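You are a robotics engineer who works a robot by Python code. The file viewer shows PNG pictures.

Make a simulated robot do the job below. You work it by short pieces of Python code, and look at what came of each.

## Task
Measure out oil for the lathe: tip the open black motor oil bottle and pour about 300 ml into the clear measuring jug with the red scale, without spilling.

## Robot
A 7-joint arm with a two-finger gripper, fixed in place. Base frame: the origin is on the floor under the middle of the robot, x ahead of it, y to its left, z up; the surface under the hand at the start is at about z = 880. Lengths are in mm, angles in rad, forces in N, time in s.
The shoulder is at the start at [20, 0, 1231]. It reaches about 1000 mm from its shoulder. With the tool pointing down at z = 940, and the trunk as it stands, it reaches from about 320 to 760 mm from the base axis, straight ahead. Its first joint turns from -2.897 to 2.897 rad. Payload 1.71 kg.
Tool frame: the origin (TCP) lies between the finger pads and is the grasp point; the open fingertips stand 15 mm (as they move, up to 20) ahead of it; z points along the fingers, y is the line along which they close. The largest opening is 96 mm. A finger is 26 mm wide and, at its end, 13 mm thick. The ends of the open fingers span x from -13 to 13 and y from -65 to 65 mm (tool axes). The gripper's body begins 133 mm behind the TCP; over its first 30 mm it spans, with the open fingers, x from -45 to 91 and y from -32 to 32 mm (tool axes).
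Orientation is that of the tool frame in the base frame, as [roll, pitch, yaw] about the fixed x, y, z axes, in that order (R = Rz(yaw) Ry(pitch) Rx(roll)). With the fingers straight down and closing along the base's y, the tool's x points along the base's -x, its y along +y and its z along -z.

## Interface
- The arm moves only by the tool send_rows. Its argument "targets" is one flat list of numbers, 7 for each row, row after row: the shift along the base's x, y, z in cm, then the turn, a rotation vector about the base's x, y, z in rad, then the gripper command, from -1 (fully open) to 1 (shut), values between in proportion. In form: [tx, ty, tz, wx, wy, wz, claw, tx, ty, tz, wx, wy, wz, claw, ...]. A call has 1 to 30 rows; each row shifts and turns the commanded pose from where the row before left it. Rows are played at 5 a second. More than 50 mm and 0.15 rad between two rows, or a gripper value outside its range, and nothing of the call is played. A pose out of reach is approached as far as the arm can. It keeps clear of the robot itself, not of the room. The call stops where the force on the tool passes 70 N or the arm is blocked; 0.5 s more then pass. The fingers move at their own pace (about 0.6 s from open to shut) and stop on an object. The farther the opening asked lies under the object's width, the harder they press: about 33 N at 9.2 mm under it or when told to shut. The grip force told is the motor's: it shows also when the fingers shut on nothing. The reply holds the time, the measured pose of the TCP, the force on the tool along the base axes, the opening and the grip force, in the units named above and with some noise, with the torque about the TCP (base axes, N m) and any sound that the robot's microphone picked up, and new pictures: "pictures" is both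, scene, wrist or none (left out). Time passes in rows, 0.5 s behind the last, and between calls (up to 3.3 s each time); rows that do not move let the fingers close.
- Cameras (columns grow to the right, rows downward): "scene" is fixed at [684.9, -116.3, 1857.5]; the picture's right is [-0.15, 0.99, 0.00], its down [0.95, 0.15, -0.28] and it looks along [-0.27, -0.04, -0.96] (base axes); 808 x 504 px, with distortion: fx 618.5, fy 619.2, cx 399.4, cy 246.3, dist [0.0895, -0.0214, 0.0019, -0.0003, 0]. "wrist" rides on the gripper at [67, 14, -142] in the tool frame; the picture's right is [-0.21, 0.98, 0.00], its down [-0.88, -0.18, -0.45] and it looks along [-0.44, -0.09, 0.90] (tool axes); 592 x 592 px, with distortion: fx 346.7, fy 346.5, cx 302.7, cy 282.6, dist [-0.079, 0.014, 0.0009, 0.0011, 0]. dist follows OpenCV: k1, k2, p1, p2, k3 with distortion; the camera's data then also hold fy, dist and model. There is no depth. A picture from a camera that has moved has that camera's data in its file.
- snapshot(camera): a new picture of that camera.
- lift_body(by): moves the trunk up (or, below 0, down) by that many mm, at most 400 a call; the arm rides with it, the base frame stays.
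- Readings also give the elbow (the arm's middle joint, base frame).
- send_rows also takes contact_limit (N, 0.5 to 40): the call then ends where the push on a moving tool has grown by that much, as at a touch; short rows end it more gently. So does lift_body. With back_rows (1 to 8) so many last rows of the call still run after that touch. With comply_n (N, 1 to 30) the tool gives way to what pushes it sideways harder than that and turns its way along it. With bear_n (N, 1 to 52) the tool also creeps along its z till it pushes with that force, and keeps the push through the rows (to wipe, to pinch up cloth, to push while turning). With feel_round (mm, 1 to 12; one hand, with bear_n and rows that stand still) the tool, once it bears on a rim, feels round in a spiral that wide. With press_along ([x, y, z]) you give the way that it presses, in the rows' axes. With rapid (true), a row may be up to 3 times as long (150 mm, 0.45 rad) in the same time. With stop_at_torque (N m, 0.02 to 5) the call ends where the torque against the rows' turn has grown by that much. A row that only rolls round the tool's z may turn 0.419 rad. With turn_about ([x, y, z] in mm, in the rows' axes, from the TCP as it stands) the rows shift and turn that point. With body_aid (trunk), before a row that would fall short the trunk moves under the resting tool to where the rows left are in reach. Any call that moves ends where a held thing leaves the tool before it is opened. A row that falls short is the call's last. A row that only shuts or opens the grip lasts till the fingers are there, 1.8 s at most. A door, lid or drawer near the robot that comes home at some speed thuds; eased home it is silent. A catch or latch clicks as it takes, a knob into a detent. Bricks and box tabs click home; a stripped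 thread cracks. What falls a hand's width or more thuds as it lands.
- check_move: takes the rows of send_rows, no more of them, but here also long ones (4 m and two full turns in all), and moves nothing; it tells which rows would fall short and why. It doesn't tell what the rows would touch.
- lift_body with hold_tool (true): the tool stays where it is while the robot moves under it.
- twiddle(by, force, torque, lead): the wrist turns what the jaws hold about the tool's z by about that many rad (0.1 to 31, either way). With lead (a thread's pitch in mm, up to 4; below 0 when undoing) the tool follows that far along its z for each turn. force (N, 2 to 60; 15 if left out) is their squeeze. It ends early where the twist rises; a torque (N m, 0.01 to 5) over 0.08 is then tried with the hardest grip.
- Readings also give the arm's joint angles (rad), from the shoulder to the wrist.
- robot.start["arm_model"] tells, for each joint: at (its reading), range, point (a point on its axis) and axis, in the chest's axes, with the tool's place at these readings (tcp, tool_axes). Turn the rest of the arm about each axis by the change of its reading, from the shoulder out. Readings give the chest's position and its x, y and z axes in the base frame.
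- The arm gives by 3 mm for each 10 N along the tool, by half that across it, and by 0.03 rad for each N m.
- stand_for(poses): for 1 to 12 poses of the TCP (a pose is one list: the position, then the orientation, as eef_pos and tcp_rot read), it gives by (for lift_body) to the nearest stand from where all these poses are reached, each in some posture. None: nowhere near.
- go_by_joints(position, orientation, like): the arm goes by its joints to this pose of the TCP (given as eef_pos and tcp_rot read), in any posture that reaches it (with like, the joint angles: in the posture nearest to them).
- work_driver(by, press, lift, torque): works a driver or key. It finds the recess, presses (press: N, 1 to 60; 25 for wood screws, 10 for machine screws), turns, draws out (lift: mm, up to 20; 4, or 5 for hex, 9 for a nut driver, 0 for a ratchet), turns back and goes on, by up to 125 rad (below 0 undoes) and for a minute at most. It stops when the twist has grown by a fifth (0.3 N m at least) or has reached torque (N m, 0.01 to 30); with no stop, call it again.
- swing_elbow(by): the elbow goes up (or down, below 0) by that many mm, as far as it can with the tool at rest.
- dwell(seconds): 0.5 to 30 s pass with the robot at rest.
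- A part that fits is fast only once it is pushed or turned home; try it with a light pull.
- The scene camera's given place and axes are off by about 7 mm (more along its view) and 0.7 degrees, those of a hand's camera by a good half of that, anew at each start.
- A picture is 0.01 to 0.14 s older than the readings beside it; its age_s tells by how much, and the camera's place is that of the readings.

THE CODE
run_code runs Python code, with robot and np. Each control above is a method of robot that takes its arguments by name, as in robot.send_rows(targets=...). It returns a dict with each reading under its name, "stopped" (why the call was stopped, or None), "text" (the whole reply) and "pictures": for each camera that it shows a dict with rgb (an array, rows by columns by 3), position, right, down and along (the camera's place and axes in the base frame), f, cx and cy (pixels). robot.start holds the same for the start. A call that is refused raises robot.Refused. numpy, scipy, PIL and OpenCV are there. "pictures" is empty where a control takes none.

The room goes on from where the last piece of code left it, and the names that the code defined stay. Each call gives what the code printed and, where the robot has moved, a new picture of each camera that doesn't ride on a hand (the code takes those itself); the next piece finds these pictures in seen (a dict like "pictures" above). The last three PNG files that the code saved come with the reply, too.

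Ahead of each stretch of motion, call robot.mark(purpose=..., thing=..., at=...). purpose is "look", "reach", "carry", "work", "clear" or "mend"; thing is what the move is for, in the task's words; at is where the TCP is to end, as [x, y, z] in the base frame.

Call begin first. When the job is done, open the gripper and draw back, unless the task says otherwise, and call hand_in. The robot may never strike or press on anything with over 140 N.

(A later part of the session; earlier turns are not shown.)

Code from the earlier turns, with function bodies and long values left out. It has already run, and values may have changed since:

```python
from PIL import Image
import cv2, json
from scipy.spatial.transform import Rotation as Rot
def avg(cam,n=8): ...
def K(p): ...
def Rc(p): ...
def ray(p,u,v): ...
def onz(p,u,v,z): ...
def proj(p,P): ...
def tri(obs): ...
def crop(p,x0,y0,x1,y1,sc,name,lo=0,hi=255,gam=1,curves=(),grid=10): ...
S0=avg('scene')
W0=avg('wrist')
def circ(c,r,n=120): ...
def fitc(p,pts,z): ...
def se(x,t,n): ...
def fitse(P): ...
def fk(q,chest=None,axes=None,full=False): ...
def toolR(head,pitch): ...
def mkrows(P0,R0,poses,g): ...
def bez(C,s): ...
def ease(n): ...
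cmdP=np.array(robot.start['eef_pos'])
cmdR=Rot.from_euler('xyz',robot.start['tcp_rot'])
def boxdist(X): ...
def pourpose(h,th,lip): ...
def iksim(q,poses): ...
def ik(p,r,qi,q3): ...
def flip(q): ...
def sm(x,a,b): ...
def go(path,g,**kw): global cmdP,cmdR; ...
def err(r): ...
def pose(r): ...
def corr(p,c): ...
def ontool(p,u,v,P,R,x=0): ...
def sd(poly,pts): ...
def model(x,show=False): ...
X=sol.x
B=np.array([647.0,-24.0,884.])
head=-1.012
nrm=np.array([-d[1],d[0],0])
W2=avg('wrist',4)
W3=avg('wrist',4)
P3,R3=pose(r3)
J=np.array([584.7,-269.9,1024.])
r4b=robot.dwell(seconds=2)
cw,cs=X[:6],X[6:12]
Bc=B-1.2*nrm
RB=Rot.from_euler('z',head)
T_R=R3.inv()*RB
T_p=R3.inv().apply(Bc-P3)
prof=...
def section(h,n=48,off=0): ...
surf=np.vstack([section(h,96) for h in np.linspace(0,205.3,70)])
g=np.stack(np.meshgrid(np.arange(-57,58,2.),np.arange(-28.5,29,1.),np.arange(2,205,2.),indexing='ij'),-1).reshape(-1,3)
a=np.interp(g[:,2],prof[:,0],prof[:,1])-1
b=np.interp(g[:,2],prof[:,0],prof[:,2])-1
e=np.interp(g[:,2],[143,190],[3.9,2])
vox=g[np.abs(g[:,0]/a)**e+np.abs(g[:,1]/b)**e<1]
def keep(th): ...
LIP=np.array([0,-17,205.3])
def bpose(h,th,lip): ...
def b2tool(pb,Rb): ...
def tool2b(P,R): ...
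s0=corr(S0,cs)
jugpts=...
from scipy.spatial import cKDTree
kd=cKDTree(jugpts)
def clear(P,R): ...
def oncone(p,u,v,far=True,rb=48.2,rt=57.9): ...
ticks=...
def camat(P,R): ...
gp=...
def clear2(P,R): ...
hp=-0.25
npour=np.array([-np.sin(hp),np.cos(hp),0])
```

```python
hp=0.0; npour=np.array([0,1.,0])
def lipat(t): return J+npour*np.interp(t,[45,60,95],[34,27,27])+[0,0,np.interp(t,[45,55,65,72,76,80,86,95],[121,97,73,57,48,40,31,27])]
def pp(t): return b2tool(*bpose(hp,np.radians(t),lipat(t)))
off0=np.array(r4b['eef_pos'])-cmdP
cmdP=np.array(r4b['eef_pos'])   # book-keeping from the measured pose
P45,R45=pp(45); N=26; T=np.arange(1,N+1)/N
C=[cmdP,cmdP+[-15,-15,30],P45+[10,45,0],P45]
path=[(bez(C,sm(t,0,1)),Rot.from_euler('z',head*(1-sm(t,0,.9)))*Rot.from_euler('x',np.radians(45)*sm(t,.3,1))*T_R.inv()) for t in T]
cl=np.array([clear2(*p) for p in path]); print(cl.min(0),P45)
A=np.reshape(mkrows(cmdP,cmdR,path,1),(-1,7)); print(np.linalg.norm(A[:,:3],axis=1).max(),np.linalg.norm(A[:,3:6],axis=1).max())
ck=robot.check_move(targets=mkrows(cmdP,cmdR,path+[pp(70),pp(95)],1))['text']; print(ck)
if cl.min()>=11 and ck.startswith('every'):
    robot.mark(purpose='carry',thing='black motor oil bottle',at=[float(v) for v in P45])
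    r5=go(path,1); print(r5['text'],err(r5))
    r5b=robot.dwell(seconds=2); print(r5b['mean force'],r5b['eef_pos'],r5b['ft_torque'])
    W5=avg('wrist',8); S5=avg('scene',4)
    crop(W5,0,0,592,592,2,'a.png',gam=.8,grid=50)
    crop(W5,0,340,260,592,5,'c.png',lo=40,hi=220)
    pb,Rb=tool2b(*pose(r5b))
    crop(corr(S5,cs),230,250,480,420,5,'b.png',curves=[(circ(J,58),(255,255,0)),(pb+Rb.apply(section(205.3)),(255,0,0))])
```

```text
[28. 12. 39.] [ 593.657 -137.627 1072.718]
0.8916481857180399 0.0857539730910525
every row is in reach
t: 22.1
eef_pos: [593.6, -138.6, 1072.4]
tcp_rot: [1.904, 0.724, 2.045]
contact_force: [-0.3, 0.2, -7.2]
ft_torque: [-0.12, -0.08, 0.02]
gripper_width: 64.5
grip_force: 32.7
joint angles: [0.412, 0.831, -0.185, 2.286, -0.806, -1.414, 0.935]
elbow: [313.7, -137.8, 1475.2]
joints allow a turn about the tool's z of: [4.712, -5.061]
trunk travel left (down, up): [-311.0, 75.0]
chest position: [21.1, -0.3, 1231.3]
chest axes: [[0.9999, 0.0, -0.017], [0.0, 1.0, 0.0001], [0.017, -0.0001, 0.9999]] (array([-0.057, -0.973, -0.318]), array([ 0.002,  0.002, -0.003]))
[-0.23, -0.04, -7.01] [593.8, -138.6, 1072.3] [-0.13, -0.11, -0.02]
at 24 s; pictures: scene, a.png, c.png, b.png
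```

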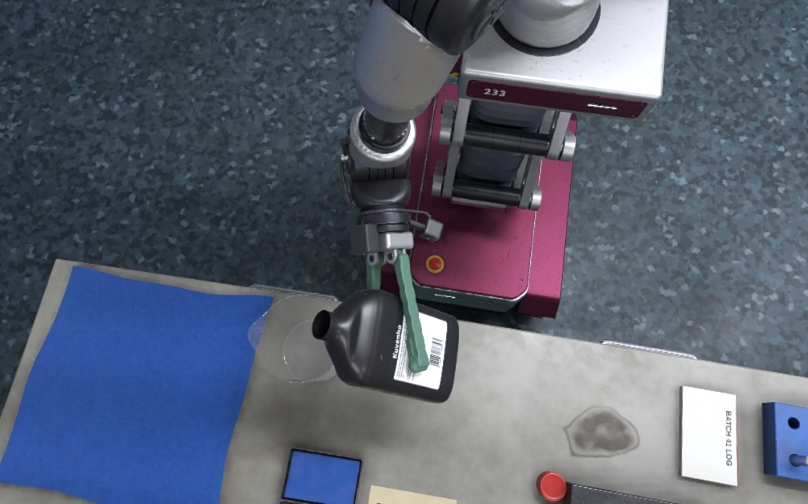

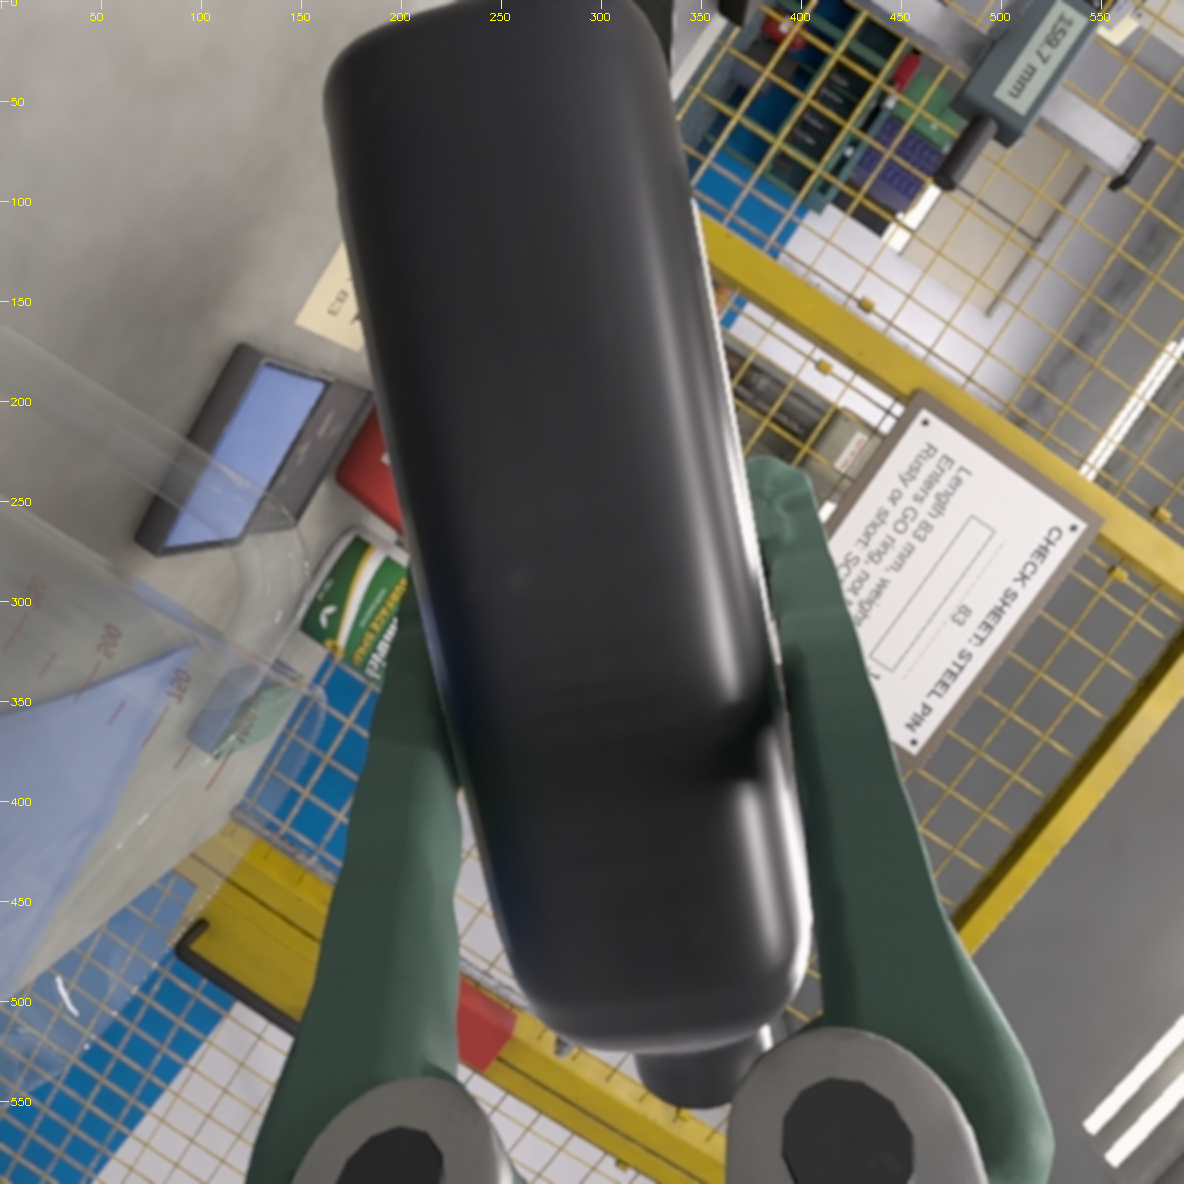

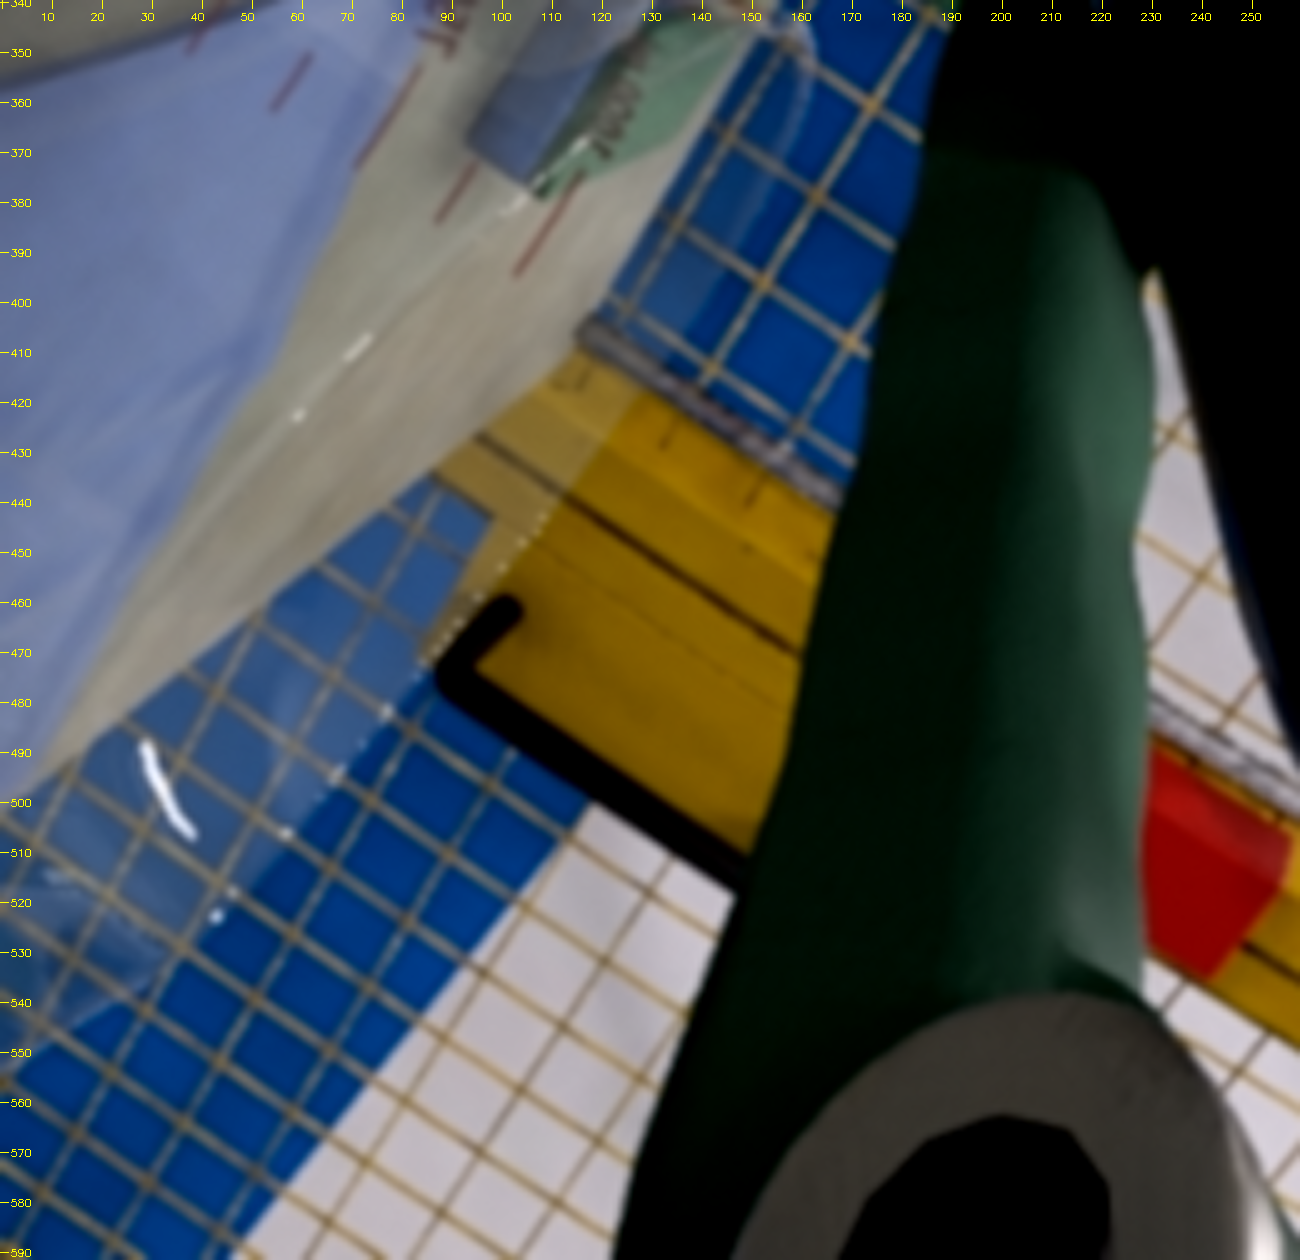

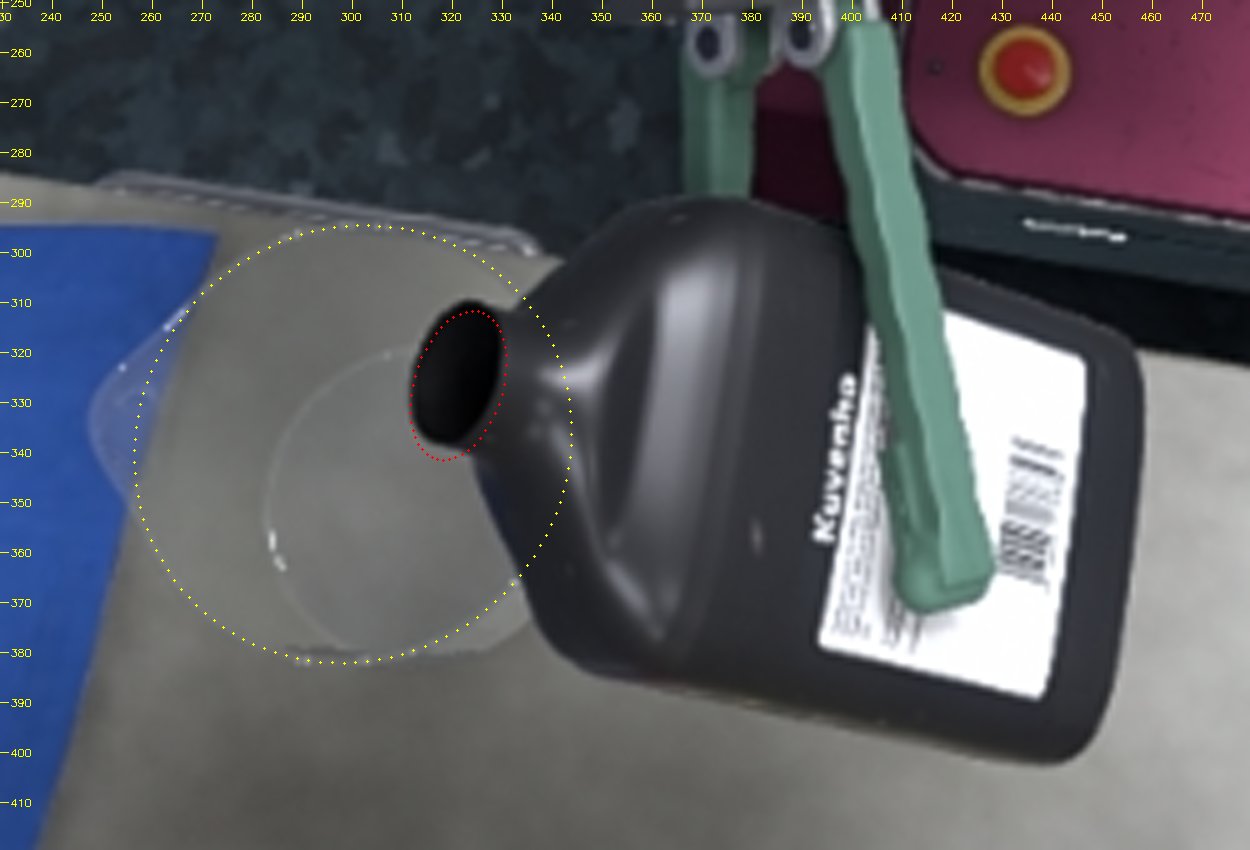

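```python
w5=corr(W5,cw)
crop(w5,0,240,180,420,7,'a.png',lo=70,hi=200,curves=[(circ(J,58),(255,255,0)),(circ([*J[:2],886],48),(255,255,0))])
for n,uv in {'250':[(12,307),(1,325)],'375':[(27,327),(19,338)],'500':[(49.5,330),(37.5,350)],'625':[(62,350),(54,362)],'750':[(84,352),(71,373.5)],'875':[(94.5,372),(87,384.5)],'1000':[(116.5,374),(102.5,395)]}.items():
    print(n,[oncone(w5,*q) for q in uv])
im=Image.fromarray(np.clip((W5['rgb'][260:420,0:160]-70)*255/130,0,255).astype(np.uint8)).resize((960,960),Image.BICUBIC).rotate(123,Image.BICUBIC,expand=True).transpose(Image.FLIP_LEFT_RIGHT); im.save('b.png')
q=camat(*pp(80)); q['rgb']=W5['rgb']
crop(q,0,250,342,592,3,'c.png',curves=[(circ(J,58),(255,255,0)),(circ([*J[:2],887],48),(255,255,0)),(circ([*J[:2],928],50),(255,128,0)),(np.linspace([633,-283,922],[639,-283,1004],4),(255,0,0))],grid=50)
```

```text
250 [array([ 635.418, -268.6  ,  922.271]), array([ 633.609, -283.224,  921.943])]
375 [array([ 636.269, -274.761,  937.456]), array([ 634.529, -283.816,  936.894])]
500 [array([ 637.447, -267.48 ,  951.832]), array([ 635.632, -283.778,  951.645])]
625 [array([ 638.223, -274.824,  965.444]), array([ 636.428, -284.469,  965.253])]
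750 [array([ 639.363, -267.248,  978.931]), array([ 637.34 , -284.786,  978.9  ])]
875 [array([ 640.015, -275.514,  991.46 ]), array([ 638.156, -285.23 ,  991.79 ])]
1000 [array([ 641.187, -268.065, 1004.74 ]), array([ 638.947, -285.628, 1004.213])]
at 24 s; pictures: a.png, b.png, c.png
```

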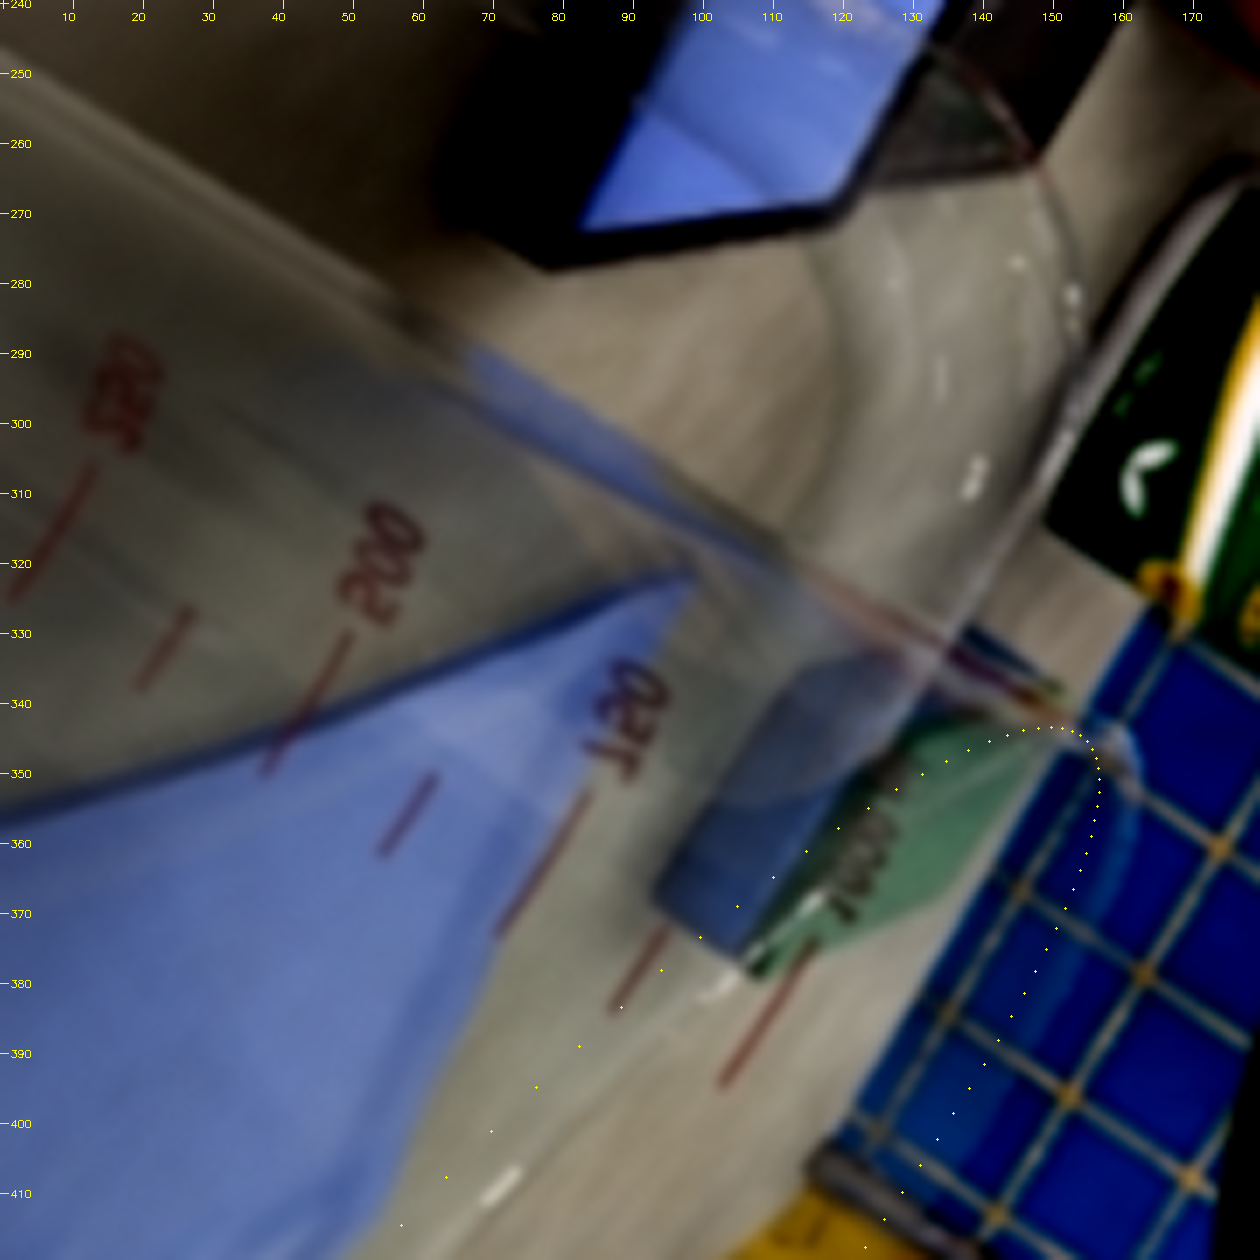

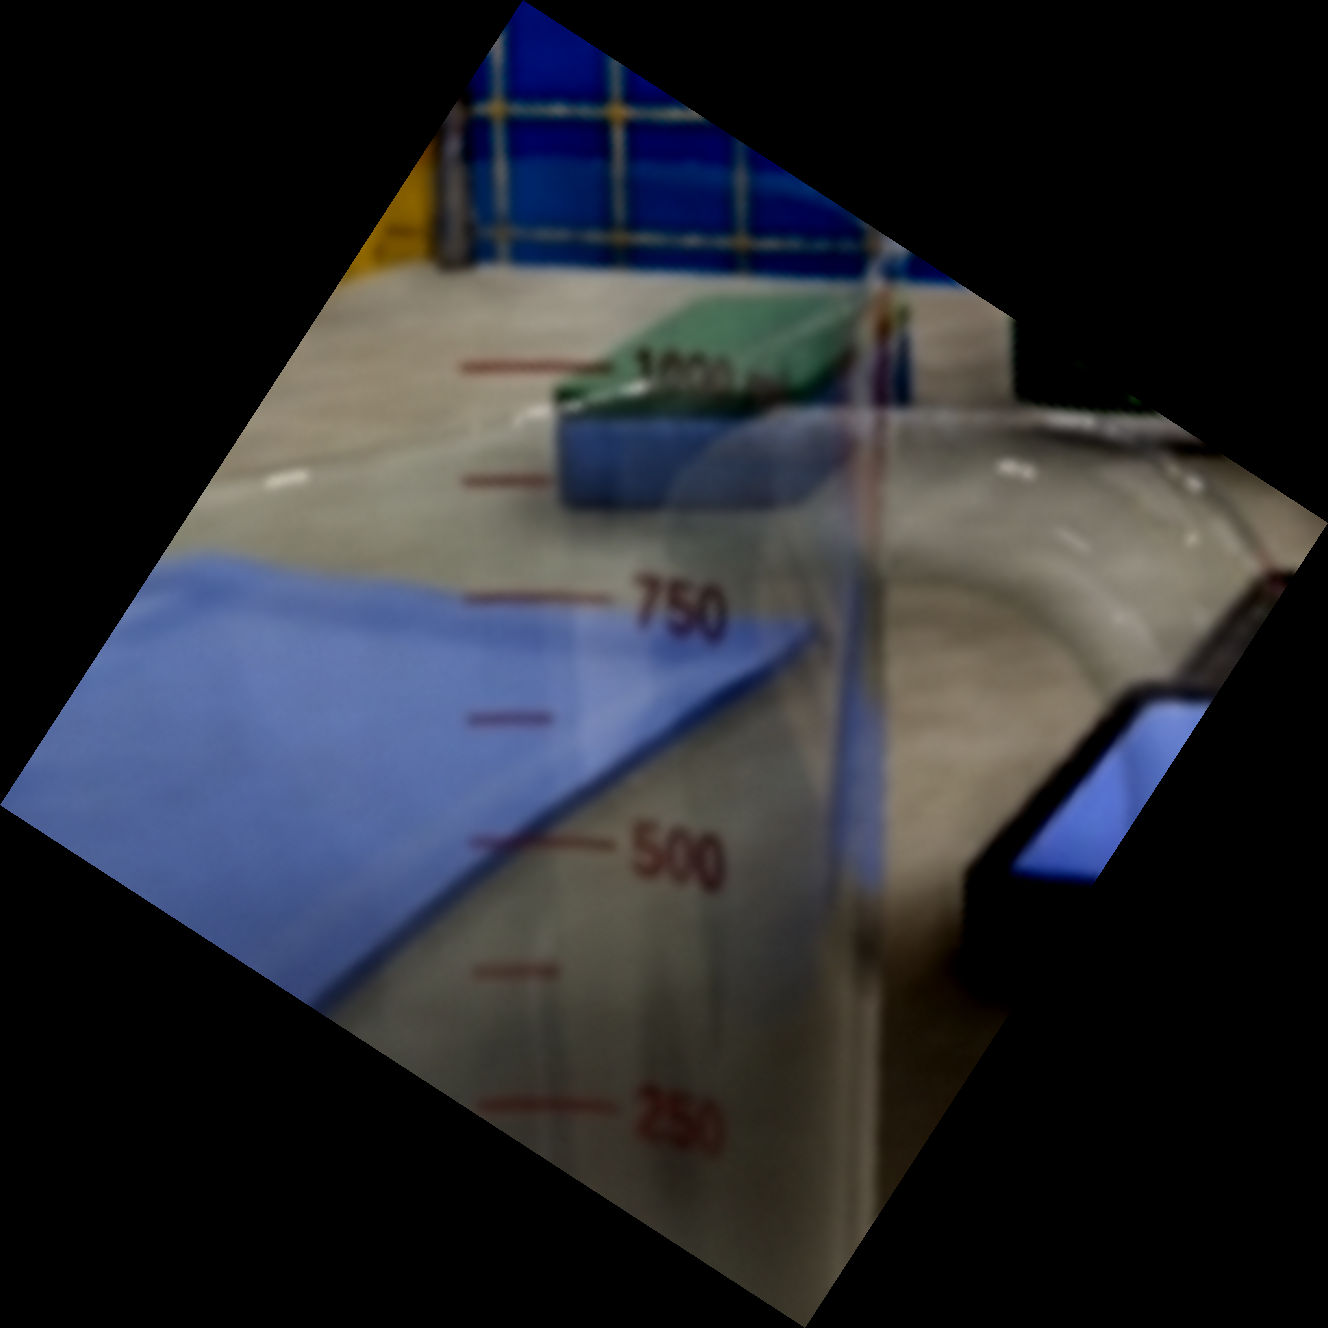

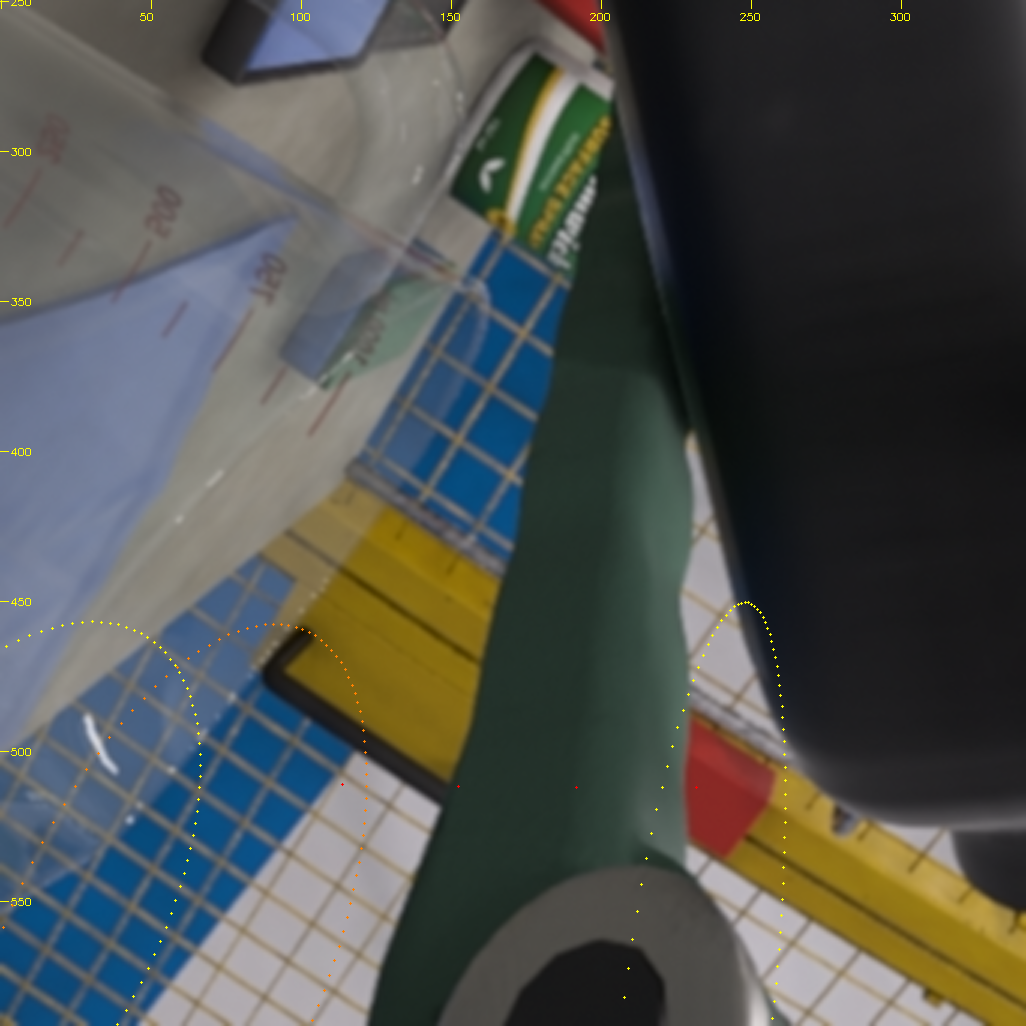

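```python
J[2]=1026.5
AZ=np.radians(np.arange(-40,45.1,.5)); ZZ=np.arange(965,874.9,-.25)
def unwrap(p):
    q=corr(p,cw); a,z=np.meshgrid(AZ,ZZ); r=48.2+9.7*(z-886)/138
    uv=proj(q,np.c_[(J[0]+r*np.cos(a)).ravel(),(J[1]+r*np.sin(a)).ravel(),z.ravel()]).astype(np.float32).reshape(*a.shape,2)
    return cv2.remap(np.asarray(p['rgb'],np.float32),uv[...,0],uv[...,1],cv2.INTER_CUBIC)
def yellow(im): return (im[...,0]-im[...,2])/(im[...,0]+im[...,2]+10)
def bottom(p):
    P=np.vstack([circ([*J[:2],890],r,40) for r in (10,20,30,40)]); uv=proj(corr(p,cw),P).round().astype(int)
    uv=uv[(uv>=0).all(1)&(uv<592).all(1)]
    if len(uv)<5: return 0,0,np.zeros(3)
    c=np.asarray(p['rgb'],float)[uv[:,1],uv[:,0]]; return len(uv),np.mean(yellow(c)>.14),np.median(c,0)
W_full=6.98; log=[]; tilt=45.
def step(t1,n,still=0,easy=False):
    global tilt
    s=ease(n) if easy else np.arange(1,n+1)/n
    r=go([pp(tilt+(t1-tilt)*k) for k in s]+[pp(t1)]*still,1,pictures='wrist'); tilt=t1
    f=r.get('mean force',r['contact_force'])[2]; r['ml']=(W_full+f)/9.81/.87e-3; r['tilt']=t1; log.append(r); return r
robot.mark(purpose='work',thing='pour oil from the black motor oil bottle into the measuring jug',at=[float(v) for v in pp(84)[0]])
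for t1,n in [(61,10)]+[(t,3) for t in (64,67,69.5,72,74,75.5,77,78.5,80)]:
    r=step(t1,n,3,easy=n>5); b=bottom(r['pictures']['wrist'])
    print(r['t'],t1,r['mean force'],round(r['ml']),b,r['stopped'],err(r)[0])
    if r['stopped'] or b[1]>.3 or abs(r['ml'])>65: break
print(r['text'])
crop(r['pictures']['wrist'],0,330,400,592,3,'a.png',grid=50)
Image.fromarray(np.hstack([unwrap(x['pictures']['wrist']) for x in log[-4:]]).clip(0,255).astype(np.uint8)).resize((171*len(log[-4:])*2,361*2)).save('b.png')
```

```text
26.8 61 [0.38, -0.01, -7.16] -21 (0, 0, array([0., 0., 0.])) None [ 1.743 -1.989  1.094]
28.1 64 [0.03, -0.14, -6.91] 8 (0, 0, array([0., 0., 0.])) None [ 0.043 -0.951  1.349]
29.4 67 [-0.48, -0.17, -7.31] -39 (8, np.float64(0.0), array([105.5, 102.5,  96. ])) None [ 0.643 -2.494  1.076]
30.7 69.5 [0.01, -0.07, -7.14] -19 (14, np.float64(0.0), array([107. , 103.5,  96.5])) None [ 1.143 -2.099  0.506]
32.2 72 [-0.09, 0.03, -7.11] -15 (34, np.float64(0.0), array([109., 107., 102.])) None [ 0.243 -1.377  1.889]
34.0 74 [0.02, 0.05, -6.88] 12 (40, np.float64(0.0), array([100. ,  99. ,  93.5])) None [ 0.543 -0.394  1.175]
35.7 75.5 [-0.22, 0.06, -6.99] -1 (44, np.float64(0.0), array([110.5, 108.5, 103. ])) None [ 1.243 -0.96   2.678]
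37.5 77 [-0.02, -0.11, -6.79] 22 (62, np.float64(0.0), array([110., 109., 105.])) None [ 1.943 -2.143  1.922]
39.1 78.5 [-0.36, -0.33, -6.81] 20 (77, np.float64(0.0), array([106., 104.,  99.])) None [ 1.743 -2.543  1.334]
40.7 80 [-0.14, 0.27, -7.1] -14 (91, np.float64(0.0), array([108., 107., 102.])) None [ 2.143 -1.459  1.143]
t: 40.7
eef_pos: [595.8, -122.4, 1064.8]
tcp_rot: [1.635, 0.16, 1.92]
contact_force: [-0.4, -1.1, -7.6]
mean force: [-0.14, 0.27, -7.1]
ft_torque: [-0.06, -0.09, 0.04]
gripper_width: 64.5
grip_force: 32.1
joint angles: [0.581, 0.974, -0.003, 2.217, -0.922, -1.553, 1.37]
elbow: [315.6, -198.0, 1426.5]
joints allow a turn about the tool's z of: [4.014, -4.887]
trunk travel left (down, up): [-311.0, 75.0]
chest position: [21.2, -0.3, 1231.3]
chest axes: [[0.9999, 0.0, -0.0171], [0.0, 1.0, 0.0001], [0.0171, -0.0001, 0.9999]]
at 41 s; pictures: scene, a.png, b.png
```

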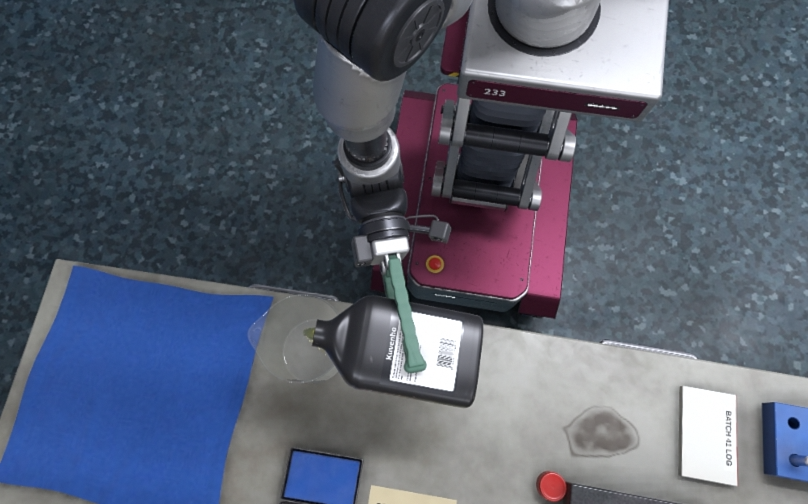

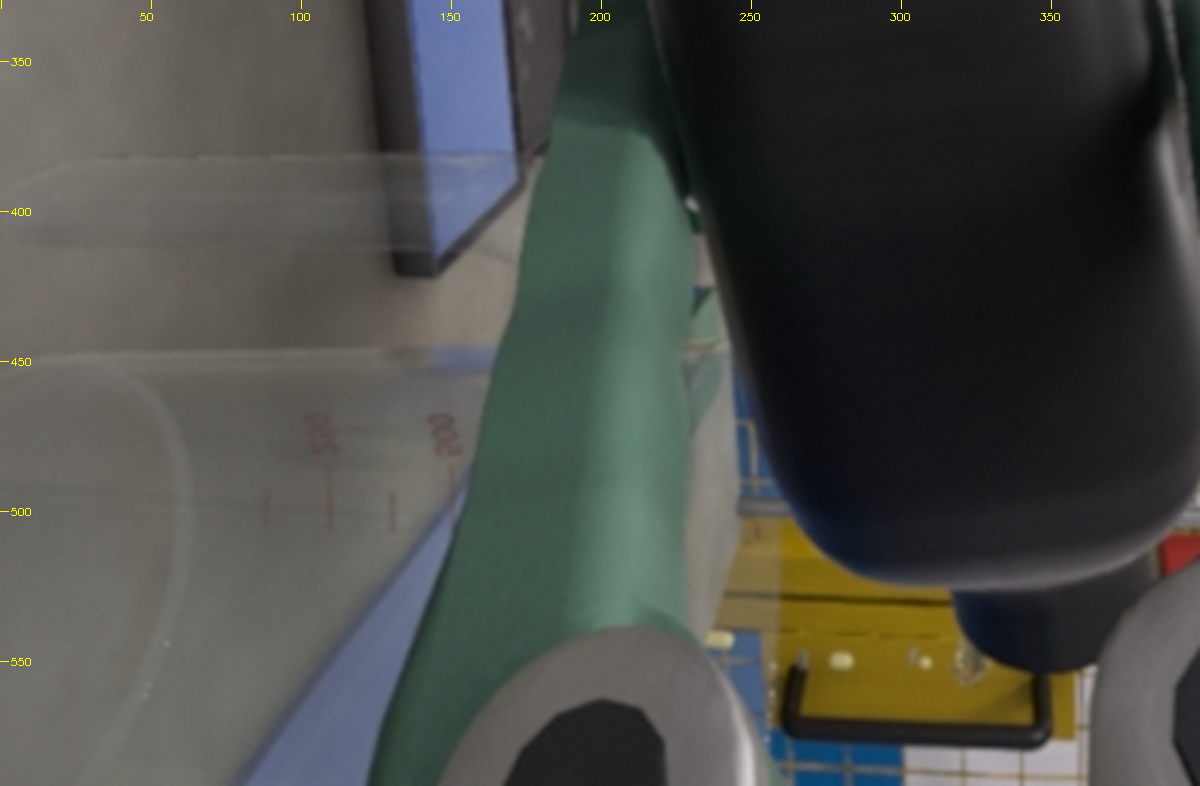

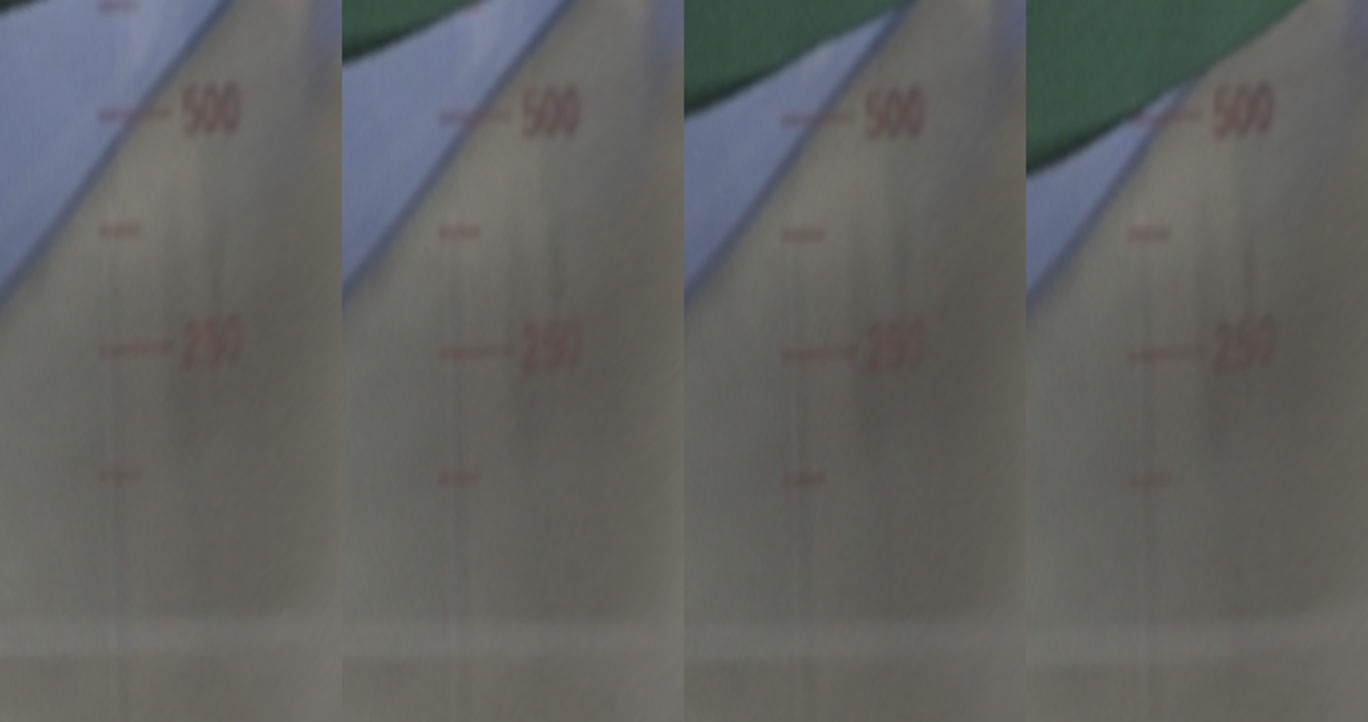

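```python
U0=unwrap(log[-1]['pictures']['wrist'])
print(np.mean([x['mean force'][2] for x in log]))
crop(corr(seen['scene'],cs),240,280,400,400,7,'b.png',curves=[(circ([*J[:2],1024],58),(255,255,0))])
w=robot.snapshot(camera='wrist')['pictures']['wrist']; print(bottom(w))
crop(w,0,330,400,592,3,'a.png',grid=50)
```

```text
-7.0200000000000005
(91, np.float64(0.0), array([120., 119., 112.]))
at 45 s; pictures: b.png, a.png
```

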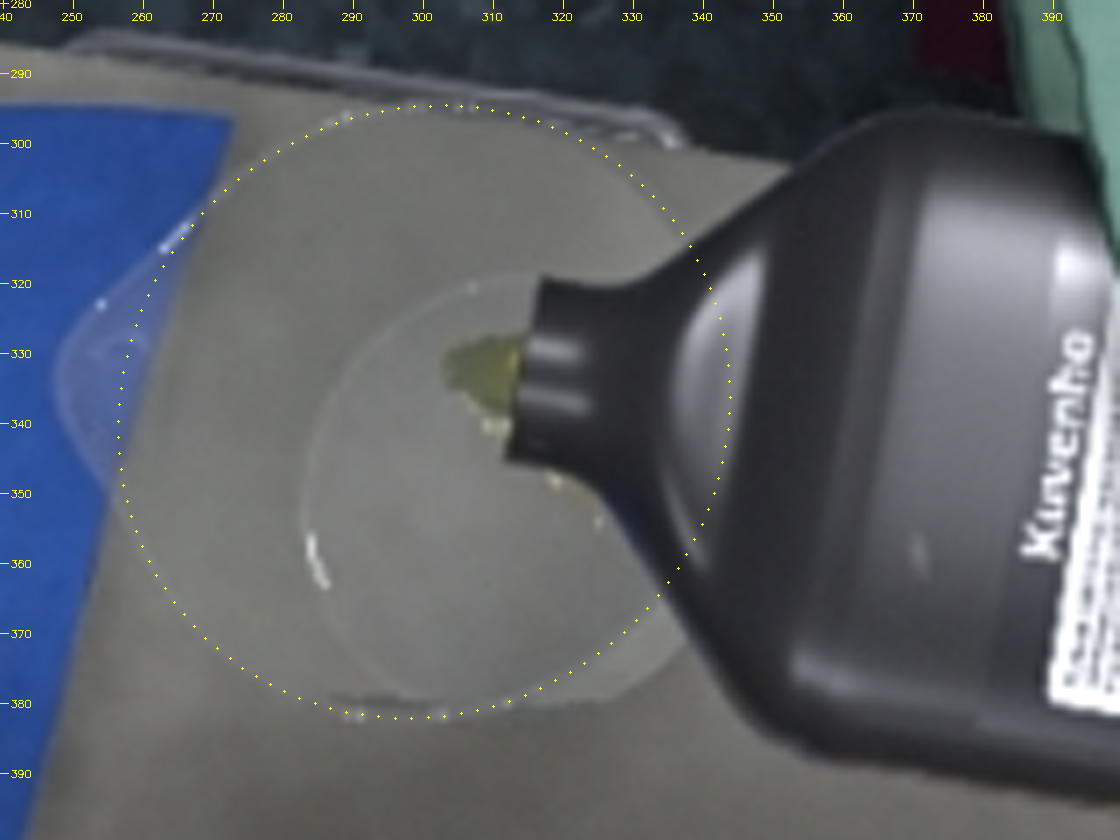

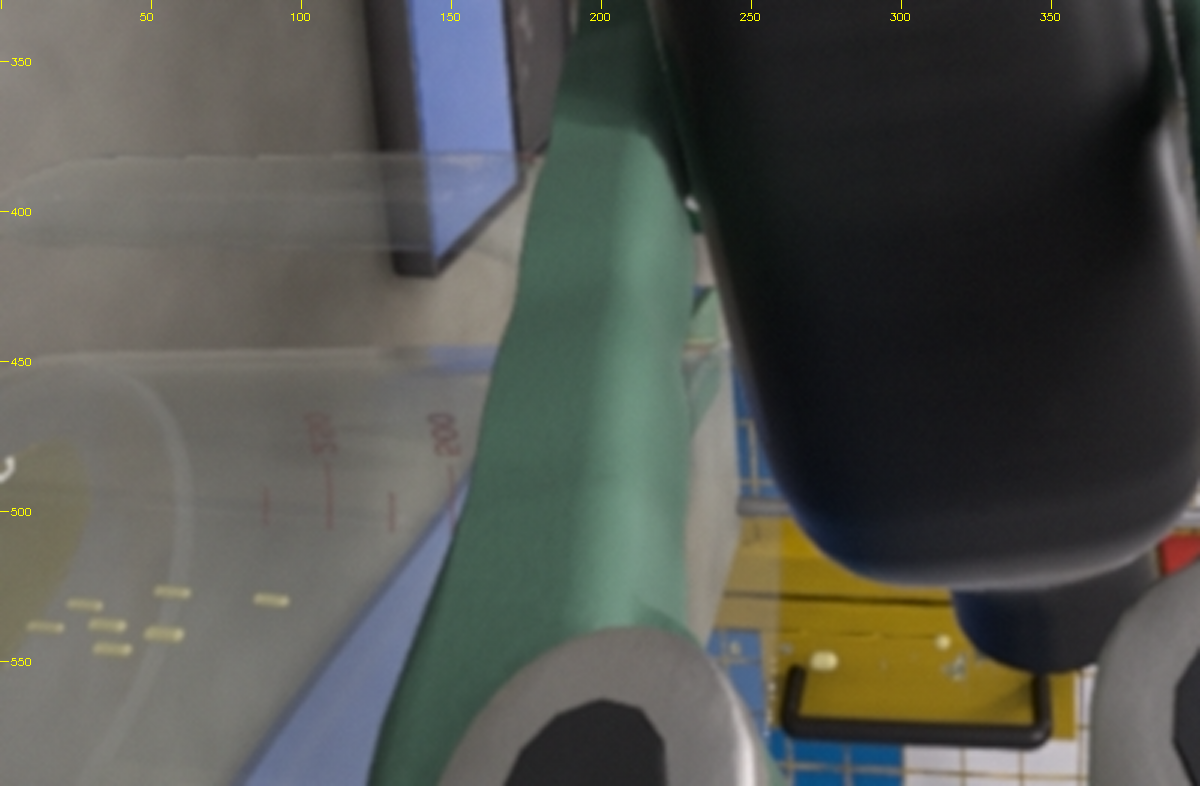

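```python
W_full=7.0
for t1 in (82,83.3,84.3):
    r=step(t1,3,4); print(r['t'],t1,r['mean force'],round(r['ml']),bottom(r['pictures']['wrist']),r['stopped'],err(r)[0])
    if r['ml']>110: break
w=r['pictures']['wrist']; U=unwrap(w)
print(np.c_[ZZ,yellow(U[:,60:130]).mean(1),yellow(U0[:,60:130]).mean(1)][120::12].T)
crop(w,0,330,400,592,3,'a.png',grid=50)
Image.fromarray(np.hstack([unwrap(x['pictures']['wrist']) for x in log[-4:]]).clip(0,255).astype(np.uint8)).resize((171*4*2,361*2)).save('b.png')
```

```text
50.4 82 [0.29, 0.21, -6.98] 2 (90, np.float64(0.3888888888888889), array([111. , 107. ,  83.5])) None [-0.757 -1.884  1.385]
52.5 83.3 [-0.29, -0.07, -6.72] 33 (100, np.float64(0.99), array([100. ,  95.5,  70. ])) None [ 0.543 -2.221  1.768]
54.5 84.3 [0.12, 0.26, -6.3] 82 (102, np.float64(0.9901960784313726), array([97.5, 92. , 67. ])) None [ 1.043 -0.929  0.44 ]
[[935.    932.    929.    926.    923.    920.    917.    914.    911.    908.    905.    902.    899.    896.    893.    890.    887.    884.
  881.    878.    875.   ]
 [  0.036   0.033   0.032   0.038   0.054   0.057   0.038   0.034   0.033   0.032   0.034   0.031   0.035   0.068   0.13    0.165   0.168   0.165
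    0.155   0.15    0.152]
 [  0.034   0.033   0.034   0.036   0.05    0.059   0.035   0.035   0.035   0.031   0.039   0.032   0.032   0.032   0.033   0.033   0.029   0.027
    0.045   0.049   0.05 ]]
at 55 s; pictures: scene, a.png, b.png
```

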